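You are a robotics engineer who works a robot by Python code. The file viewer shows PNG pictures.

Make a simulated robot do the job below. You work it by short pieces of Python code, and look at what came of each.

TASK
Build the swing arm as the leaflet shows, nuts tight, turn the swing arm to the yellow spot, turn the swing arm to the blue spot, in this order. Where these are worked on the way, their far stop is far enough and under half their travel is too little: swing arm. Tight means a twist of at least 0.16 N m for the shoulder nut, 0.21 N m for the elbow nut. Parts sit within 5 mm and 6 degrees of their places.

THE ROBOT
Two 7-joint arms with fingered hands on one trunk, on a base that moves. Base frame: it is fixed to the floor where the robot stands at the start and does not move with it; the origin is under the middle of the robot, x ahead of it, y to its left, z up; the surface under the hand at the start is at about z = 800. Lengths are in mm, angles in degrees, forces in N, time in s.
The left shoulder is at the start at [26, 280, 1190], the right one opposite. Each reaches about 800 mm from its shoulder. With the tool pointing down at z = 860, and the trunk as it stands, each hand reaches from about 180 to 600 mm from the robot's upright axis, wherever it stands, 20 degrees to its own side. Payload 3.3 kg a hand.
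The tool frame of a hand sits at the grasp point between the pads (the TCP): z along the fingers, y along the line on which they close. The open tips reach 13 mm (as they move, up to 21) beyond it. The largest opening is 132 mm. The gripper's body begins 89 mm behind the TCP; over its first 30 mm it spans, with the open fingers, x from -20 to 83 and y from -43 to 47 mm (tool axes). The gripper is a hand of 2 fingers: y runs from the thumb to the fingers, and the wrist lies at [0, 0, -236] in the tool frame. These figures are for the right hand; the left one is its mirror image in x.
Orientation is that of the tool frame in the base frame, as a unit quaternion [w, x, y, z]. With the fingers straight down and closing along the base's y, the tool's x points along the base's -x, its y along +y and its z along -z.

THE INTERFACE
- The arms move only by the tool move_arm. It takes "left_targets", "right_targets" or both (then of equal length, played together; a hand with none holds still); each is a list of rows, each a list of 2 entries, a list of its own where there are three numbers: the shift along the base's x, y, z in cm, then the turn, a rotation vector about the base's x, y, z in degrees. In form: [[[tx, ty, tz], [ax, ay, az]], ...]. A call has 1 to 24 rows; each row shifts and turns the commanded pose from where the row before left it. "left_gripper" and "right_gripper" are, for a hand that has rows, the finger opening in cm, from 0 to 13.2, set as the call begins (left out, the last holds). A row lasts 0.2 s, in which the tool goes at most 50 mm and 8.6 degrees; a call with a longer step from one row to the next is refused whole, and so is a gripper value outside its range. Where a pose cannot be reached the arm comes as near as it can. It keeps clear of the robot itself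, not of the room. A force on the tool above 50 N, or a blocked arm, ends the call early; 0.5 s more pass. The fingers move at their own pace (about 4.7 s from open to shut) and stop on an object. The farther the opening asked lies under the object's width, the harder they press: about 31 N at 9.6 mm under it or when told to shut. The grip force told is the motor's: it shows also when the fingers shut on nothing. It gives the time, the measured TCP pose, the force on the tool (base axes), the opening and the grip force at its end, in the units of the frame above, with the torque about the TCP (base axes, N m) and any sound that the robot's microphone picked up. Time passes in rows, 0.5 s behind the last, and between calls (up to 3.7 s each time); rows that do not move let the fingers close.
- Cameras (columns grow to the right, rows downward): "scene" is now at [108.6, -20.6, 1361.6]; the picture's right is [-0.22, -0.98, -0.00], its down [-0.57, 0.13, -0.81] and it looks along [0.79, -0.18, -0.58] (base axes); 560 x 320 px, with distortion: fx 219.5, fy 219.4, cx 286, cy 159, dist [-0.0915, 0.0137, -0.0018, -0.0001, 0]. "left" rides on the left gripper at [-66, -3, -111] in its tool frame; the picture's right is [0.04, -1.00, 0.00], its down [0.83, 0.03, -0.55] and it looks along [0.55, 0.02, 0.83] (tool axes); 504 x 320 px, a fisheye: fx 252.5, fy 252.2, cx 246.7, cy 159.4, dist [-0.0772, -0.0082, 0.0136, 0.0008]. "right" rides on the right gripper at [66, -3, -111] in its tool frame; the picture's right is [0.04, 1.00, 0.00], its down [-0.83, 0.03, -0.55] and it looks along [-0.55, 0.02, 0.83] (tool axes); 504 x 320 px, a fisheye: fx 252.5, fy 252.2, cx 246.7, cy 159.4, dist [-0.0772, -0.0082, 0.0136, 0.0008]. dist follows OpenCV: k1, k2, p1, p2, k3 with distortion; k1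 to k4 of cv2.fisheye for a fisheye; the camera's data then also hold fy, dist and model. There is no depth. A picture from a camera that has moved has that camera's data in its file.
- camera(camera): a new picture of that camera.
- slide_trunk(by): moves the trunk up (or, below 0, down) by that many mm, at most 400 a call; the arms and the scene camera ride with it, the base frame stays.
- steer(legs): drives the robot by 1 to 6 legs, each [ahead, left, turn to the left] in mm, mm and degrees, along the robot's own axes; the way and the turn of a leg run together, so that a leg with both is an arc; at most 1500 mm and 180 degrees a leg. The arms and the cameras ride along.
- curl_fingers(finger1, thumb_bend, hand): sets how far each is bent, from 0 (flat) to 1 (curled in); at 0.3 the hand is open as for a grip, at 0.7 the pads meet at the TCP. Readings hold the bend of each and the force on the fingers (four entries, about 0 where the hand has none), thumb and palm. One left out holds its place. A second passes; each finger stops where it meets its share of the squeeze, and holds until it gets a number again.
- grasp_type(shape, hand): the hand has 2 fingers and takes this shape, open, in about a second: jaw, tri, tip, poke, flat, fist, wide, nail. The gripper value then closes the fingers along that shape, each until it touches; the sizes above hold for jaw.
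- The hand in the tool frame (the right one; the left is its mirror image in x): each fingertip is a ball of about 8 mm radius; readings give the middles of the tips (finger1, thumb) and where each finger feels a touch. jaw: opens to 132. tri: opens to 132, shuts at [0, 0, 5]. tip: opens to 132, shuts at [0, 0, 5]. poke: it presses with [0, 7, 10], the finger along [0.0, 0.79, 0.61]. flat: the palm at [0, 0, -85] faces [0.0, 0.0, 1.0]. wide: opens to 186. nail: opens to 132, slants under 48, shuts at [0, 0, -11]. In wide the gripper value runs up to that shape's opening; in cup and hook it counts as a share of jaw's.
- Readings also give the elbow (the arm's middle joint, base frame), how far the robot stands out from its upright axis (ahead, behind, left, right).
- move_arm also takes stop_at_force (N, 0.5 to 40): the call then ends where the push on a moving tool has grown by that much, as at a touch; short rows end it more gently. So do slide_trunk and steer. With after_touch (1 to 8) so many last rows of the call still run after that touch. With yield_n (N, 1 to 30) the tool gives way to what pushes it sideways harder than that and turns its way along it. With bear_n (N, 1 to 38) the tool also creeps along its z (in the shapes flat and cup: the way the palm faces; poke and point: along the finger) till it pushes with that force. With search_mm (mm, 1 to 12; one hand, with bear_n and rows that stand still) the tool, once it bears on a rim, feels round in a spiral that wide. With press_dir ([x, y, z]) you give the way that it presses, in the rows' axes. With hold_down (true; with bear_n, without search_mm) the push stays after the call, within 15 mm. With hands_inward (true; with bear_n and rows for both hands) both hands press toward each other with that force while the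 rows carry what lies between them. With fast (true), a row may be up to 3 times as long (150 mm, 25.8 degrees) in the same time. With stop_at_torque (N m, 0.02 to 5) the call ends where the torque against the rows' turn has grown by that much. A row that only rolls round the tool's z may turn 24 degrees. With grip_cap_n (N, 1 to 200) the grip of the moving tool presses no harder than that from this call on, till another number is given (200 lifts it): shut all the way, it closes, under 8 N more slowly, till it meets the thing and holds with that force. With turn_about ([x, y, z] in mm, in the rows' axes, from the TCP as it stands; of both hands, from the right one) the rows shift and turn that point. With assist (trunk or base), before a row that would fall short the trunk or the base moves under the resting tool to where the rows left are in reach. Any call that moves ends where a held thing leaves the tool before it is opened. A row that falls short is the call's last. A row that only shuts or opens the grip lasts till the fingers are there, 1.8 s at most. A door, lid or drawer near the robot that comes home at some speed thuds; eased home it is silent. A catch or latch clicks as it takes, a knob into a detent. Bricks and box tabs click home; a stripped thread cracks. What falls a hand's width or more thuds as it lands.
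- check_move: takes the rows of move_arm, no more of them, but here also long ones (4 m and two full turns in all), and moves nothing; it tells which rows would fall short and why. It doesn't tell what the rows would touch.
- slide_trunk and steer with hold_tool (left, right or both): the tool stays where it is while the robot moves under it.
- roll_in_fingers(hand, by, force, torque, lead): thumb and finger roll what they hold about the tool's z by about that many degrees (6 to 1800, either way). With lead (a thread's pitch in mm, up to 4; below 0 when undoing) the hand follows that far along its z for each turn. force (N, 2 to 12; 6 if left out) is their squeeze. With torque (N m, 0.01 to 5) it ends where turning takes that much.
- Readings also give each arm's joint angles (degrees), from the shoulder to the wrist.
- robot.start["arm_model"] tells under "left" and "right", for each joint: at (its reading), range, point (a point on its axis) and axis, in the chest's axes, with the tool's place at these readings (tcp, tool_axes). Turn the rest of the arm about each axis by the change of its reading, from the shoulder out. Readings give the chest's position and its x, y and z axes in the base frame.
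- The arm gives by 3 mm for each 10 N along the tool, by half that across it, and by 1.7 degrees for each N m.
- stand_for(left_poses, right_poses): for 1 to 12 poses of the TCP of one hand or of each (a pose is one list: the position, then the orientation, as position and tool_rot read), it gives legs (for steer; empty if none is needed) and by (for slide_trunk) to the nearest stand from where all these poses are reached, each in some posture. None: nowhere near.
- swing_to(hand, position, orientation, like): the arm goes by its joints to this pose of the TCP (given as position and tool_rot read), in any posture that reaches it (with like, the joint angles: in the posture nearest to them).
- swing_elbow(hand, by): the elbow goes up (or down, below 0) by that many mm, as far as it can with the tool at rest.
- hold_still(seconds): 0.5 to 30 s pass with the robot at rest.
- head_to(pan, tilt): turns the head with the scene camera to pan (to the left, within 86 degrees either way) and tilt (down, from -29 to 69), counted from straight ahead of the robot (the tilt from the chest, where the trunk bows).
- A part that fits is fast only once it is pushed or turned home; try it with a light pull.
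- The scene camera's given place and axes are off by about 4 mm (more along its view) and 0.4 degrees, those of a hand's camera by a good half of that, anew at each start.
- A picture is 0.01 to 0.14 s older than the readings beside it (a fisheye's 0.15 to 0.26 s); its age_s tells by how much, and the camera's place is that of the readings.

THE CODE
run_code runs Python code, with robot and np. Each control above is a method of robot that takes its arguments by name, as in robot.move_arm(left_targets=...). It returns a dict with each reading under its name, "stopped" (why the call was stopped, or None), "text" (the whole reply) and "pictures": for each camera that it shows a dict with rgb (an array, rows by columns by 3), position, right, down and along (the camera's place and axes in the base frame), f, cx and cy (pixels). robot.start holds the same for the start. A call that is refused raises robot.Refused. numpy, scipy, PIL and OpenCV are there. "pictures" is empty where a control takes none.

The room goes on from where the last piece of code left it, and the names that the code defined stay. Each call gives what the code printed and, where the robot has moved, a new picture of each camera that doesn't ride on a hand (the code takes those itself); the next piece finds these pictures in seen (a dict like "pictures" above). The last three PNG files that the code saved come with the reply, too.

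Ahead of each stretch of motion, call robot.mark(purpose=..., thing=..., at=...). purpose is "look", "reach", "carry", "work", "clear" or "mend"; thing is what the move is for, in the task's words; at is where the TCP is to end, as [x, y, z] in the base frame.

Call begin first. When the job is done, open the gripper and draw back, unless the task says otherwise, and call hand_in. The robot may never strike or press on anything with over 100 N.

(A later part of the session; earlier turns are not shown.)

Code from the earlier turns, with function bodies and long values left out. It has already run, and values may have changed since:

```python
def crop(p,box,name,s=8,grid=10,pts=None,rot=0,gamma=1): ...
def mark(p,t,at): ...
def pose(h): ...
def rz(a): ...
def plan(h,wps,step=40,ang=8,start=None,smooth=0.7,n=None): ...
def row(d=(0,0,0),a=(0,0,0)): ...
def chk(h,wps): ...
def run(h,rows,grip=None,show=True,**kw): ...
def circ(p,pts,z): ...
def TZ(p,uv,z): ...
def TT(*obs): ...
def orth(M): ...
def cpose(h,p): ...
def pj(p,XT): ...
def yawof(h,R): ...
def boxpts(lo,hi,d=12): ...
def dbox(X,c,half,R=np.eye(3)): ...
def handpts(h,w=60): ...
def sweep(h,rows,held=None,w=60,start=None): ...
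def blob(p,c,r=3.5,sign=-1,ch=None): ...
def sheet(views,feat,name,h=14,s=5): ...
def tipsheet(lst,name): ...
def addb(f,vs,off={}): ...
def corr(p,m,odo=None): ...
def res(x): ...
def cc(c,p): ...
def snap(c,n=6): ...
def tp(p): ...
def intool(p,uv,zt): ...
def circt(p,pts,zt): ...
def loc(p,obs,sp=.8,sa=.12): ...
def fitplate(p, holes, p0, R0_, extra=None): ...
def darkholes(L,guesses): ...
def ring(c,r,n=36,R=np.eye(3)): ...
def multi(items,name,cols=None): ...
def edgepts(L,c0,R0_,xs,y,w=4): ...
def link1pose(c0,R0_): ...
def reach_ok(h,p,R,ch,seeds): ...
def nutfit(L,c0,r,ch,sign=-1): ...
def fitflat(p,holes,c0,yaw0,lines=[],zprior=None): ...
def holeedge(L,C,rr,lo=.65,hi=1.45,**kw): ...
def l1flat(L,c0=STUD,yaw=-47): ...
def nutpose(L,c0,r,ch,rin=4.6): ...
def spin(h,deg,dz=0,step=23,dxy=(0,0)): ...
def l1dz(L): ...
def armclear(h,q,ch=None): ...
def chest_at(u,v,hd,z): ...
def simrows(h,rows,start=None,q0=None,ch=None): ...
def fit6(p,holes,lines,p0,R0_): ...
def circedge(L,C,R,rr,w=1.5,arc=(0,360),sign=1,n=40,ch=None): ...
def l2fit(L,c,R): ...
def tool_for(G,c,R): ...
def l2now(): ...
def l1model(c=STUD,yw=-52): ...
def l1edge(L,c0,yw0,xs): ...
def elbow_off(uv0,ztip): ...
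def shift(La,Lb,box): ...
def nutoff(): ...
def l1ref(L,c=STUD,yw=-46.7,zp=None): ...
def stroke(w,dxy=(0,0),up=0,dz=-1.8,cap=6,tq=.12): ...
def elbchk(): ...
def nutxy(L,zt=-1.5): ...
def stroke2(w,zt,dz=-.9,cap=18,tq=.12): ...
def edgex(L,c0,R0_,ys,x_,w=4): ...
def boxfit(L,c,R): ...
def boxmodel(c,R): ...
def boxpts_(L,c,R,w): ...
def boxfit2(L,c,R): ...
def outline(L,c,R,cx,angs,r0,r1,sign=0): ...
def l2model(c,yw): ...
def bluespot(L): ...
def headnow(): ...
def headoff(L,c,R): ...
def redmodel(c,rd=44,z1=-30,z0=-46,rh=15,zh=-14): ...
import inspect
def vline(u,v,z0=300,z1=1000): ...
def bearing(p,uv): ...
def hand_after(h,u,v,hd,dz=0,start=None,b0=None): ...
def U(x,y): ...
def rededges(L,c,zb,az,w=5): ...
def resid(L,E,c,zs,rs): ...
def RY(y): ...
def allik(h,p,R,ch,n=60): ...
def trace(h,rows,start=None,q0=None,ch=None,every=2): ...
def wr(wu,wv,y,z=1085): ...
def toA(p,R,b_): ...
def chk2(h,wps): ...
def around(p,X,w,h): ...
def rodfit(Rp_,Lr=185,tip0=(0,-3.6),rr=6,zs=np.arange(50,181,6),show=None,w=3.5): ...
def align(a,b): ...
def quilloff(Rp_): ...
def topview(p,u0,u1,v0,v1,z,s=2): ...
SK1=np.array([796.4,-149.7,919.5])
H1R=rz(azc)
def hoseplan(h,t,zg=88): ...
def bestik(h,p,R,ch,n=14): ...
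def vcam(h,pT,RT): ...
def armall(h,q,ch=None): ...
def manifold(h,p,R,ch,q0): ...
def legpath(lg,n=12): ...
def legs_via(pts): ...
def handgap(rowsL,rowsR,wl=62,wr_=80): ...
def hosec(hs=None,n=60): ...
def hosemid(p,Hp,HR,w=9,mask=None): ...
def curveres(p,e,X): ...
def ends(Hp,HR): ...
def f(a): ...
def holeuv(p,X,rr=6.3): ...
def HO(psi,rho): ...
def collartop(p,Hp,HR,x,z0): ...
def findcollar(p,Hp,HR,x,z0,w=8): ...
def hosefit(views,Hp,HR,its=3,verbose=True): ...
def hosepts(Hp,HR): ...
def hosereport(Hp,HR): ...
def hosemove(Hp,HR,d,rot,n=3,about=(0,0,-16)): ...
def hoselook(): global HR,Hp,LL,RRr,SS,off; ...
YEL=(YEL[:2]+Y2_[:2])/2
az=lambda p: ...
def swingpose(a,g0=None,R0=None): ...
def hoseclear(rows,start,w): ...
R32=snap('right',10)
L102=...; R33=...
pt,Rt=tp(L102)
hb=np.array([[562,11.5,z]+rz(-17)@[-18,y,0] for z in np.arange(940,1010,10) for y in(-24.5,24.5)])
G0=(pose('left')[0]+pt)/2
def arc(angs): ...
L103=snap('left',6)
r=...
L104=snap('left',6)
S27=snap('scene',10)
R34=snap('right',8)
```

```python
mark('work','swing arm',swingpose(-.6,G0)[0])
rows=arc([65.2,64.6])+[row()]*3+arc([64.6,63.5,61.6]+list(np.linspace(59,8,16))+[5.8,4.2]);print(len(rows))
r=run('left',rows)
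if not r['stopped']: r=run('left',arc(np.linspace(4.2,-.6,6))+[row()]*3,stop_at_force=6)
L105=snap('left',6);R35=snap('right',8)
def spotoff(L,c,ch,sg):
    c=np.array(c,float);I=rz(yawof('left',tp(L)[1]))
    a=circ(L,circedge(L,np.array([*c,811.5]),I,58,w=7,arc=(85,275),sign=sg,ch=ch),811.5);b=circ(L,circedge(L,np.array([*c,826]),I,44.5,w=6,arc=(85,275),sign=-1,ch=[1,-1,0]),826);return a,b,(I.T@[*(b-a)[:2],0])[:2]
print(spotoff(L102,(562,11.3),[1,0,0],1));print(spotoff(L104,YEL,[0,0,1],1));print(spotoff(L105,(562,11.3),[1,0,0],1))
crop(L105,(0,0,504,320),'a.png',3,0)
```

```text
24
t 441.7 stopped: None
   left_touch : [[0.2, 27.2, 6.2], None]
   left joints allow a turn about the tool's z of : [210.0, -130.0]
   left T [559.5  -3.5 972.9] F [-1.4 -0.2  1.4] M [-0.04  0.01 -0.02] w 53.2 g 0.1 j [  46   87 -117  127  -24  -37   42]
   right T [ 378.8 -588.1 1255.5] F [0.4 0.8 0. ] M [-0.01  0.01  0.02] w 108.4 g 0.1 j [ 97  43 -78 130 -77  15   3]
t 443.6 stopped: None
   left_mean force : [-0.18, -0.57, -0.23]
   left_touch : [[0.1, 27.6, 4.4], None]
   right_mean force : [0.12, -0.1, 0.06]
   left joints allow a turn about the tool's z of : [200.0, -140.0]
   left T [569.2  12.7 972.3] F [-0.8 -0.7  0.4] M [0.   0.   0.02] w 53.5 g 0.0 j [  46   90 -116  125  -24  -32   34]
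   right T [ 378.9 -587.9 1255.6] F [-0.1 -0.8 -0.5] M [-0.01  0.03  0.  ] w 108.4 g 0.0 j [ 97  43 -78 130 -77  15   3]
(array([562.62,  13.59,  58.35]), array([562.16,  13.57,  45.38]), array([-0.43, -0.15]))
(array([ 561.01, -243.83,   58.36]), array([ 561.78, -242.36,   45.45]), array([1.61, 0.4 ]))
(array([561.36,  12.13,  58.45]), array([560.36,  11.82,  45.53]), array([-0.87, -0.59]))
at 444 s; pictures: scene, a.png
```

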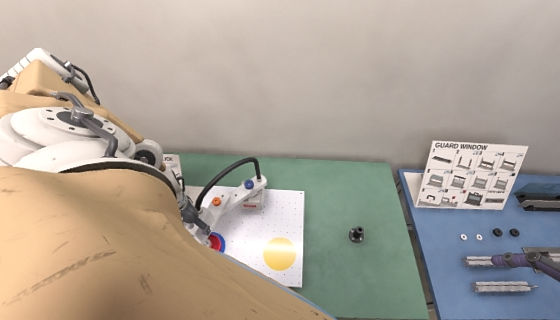

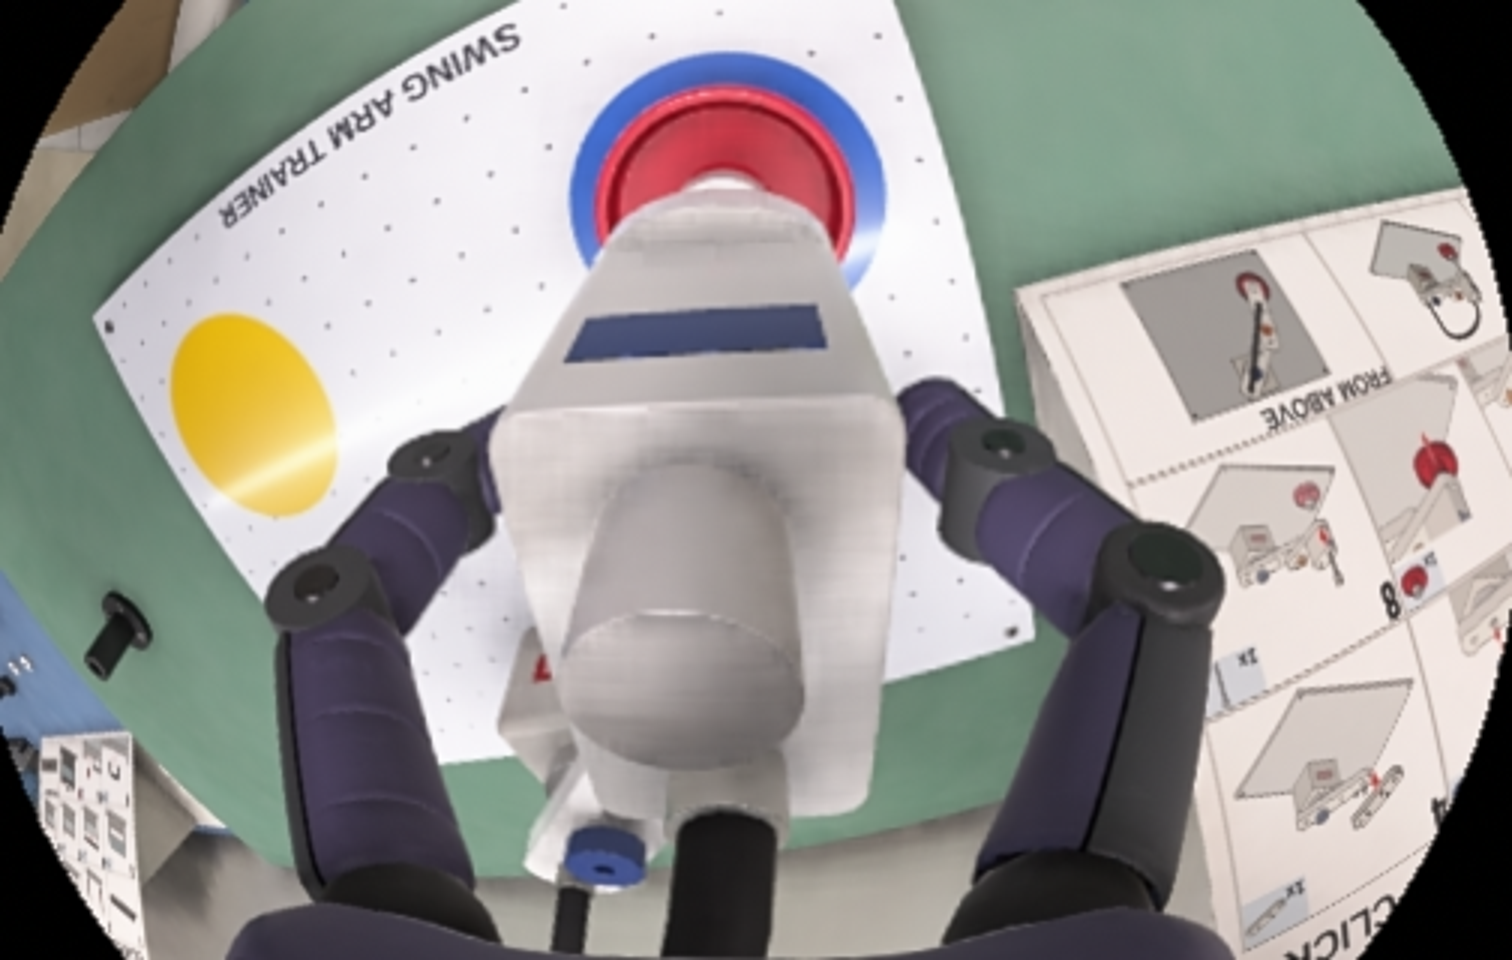

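```python
p0,R0_=pose('left');pe=np.array([535,150,1130.])
rows=[row()]*3+plan('left',[(p0+[-5,0,55],R0_),(p0+[-10,15,100],R0_),(pe,R0_)],step=28,smooth=.6)+[row()]
sweep('left',rows[3:],w=95);print(hoseclear(rows,(p0,R0_),95))
t_=robot.check_move(left_targets=rows)['text'];print(t_)
if t_.startswith('every'):
    mark('clear','swing arm',pe)
    r=run('left',rows,grip=100)
```

```text
10 rows {('hand', 'leaflet'): (114, 0), ('hand', 'link1'): (91, 0), ('hand', 'estud'): (100, 0), ('hand', 'link2'): (41, 0), ('hand', 'head'): (20, 1), ('hand', 'quill'): (23, 2)}
[20, 20, 20, 37, 52, 52, 55, 64, 80, 96, 116, 138, 138]
every row is in reach
left fingertips at the last pose, as now bent (base frame): [[537.0, -17.0, 1125.0], [575.0, 43.0, 1125.0]]
t 447.9 stopped: None
   left joints allow a turn about the tool's z of : [180.0, -160.0]
   left T [ 534.7  150.4 1129.8] F [0.  0.2 0.7] M [0.02 0.   0.04] w 98.5 g 0.0 j [  52  142 -106  133  -41   -3    6]
   right T [ 379.1 -588.1 1255.5] F [0.2 0.3 0.5] M [-0.03 -0.02  0.01] w 108.4 g 0.1 j [ 97  42 -78 130 -77  15   3]
at 448 s; pictures: scene
```

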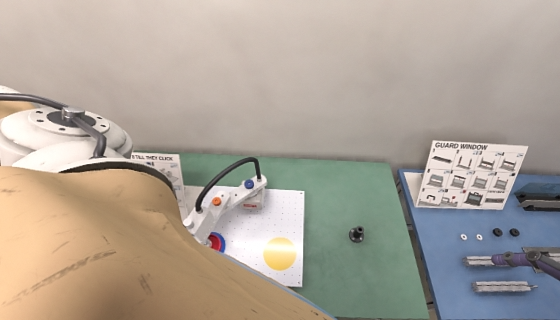

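```python
L106=snap('left',10);R36=snap('right',10);S28=snap('scene',12)
Hp,HR,off=hosefit([L106,R36,S28],SK1.copy(),H1R.copy(),its=0+2) if False else (SK1,H1R,None)
for p in(L106,R36,S28):
    e=hosemid(p,SK1,H1R);res_=curveres(p,e,SK1+hosec(None,150)@H1R.T);print(p['cam'],len(e),np.abs(res_).mean().round(2),'px')
print('nuts',[TZ(S28,blob(S28,pj(S28,X),7,1,ch),X[2]).round(1) for X,ch in(([765.6,-116.8,932],[-1,-1,1]),([676.5,-22.3,952],[1,0,-1]))])
crop(L106,(0,0,504,320),'a.png',3,0,None,180)
multi([(R32,(190,120,340,250),5,0,None,180),(R36,(190,120,340,250),5,0,None,180)],'b.png')
```

```text
left 26 0.63 px
right 71 0.3 px
scene 74 0.16 px
nuts [array([ 766.6, -117.5,  932. ]), array([678.8, -21.1, 952. ])]
at 448 s; pictures: a.png, b.png
```

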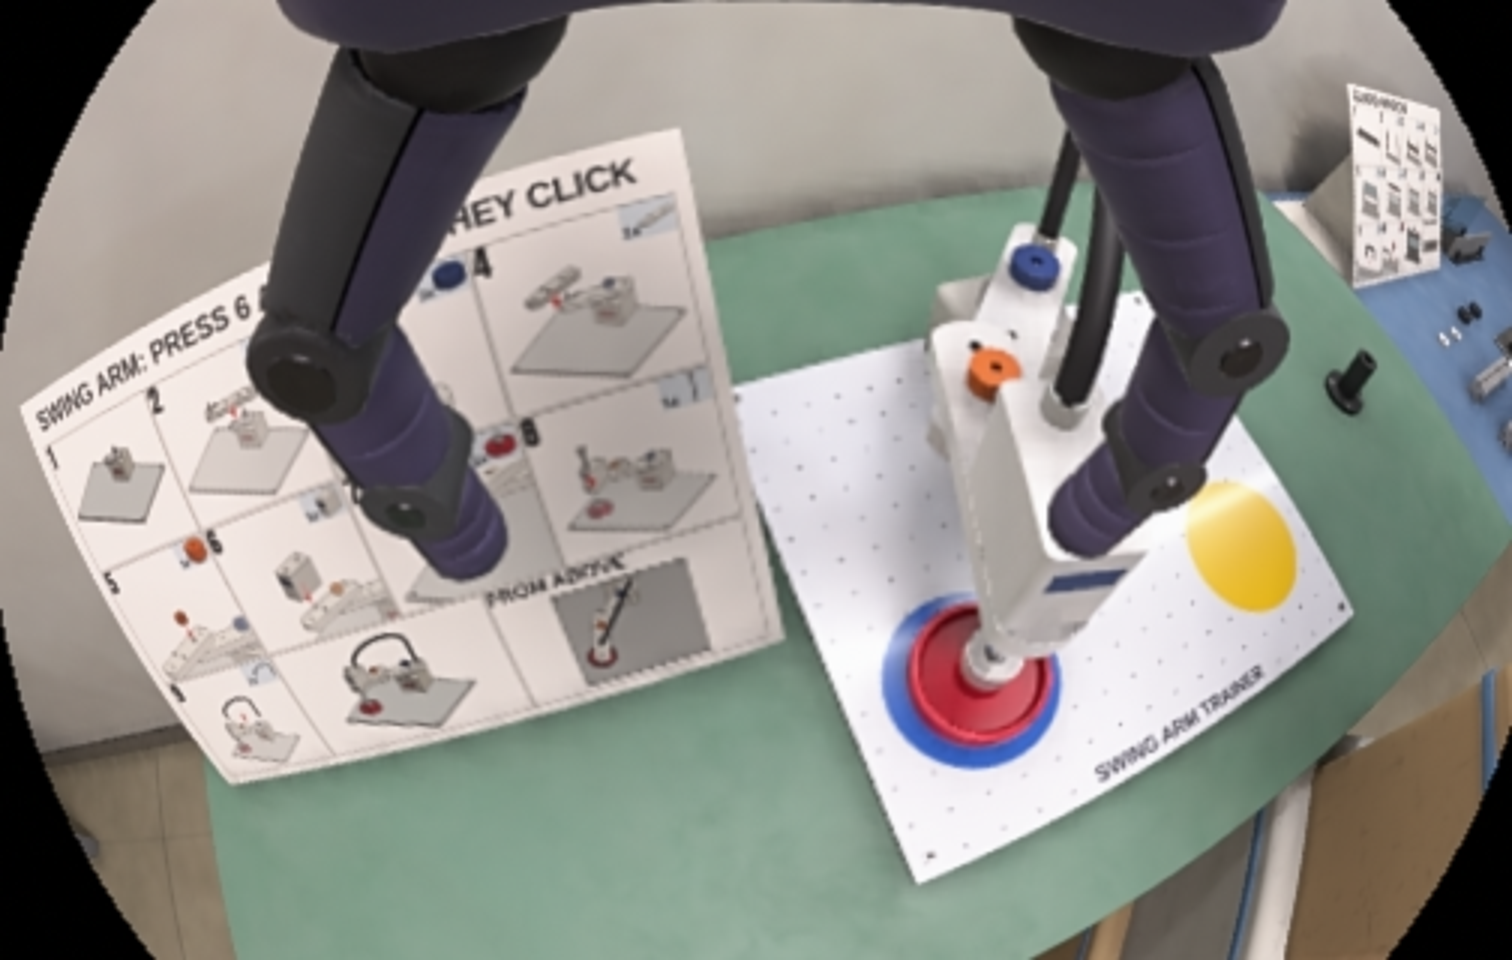

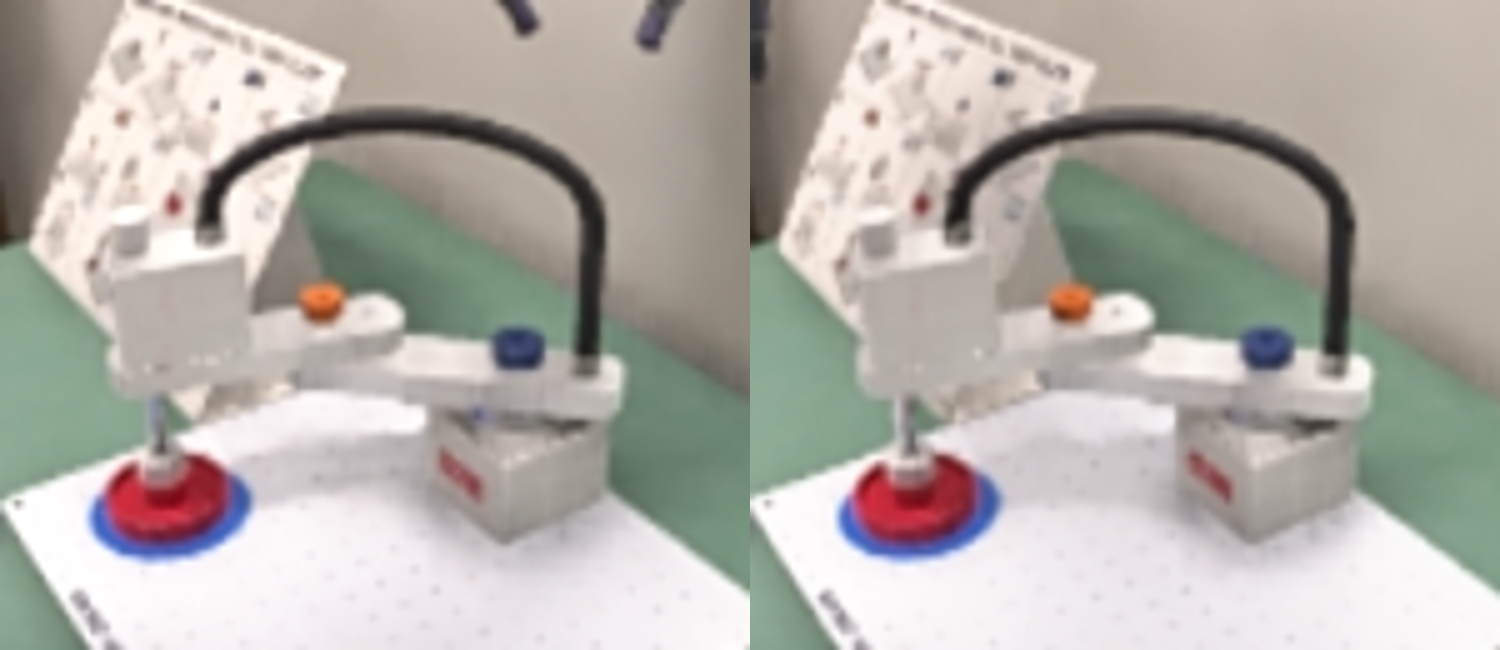

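Request:
hand_in()

```text
Handed in.
```

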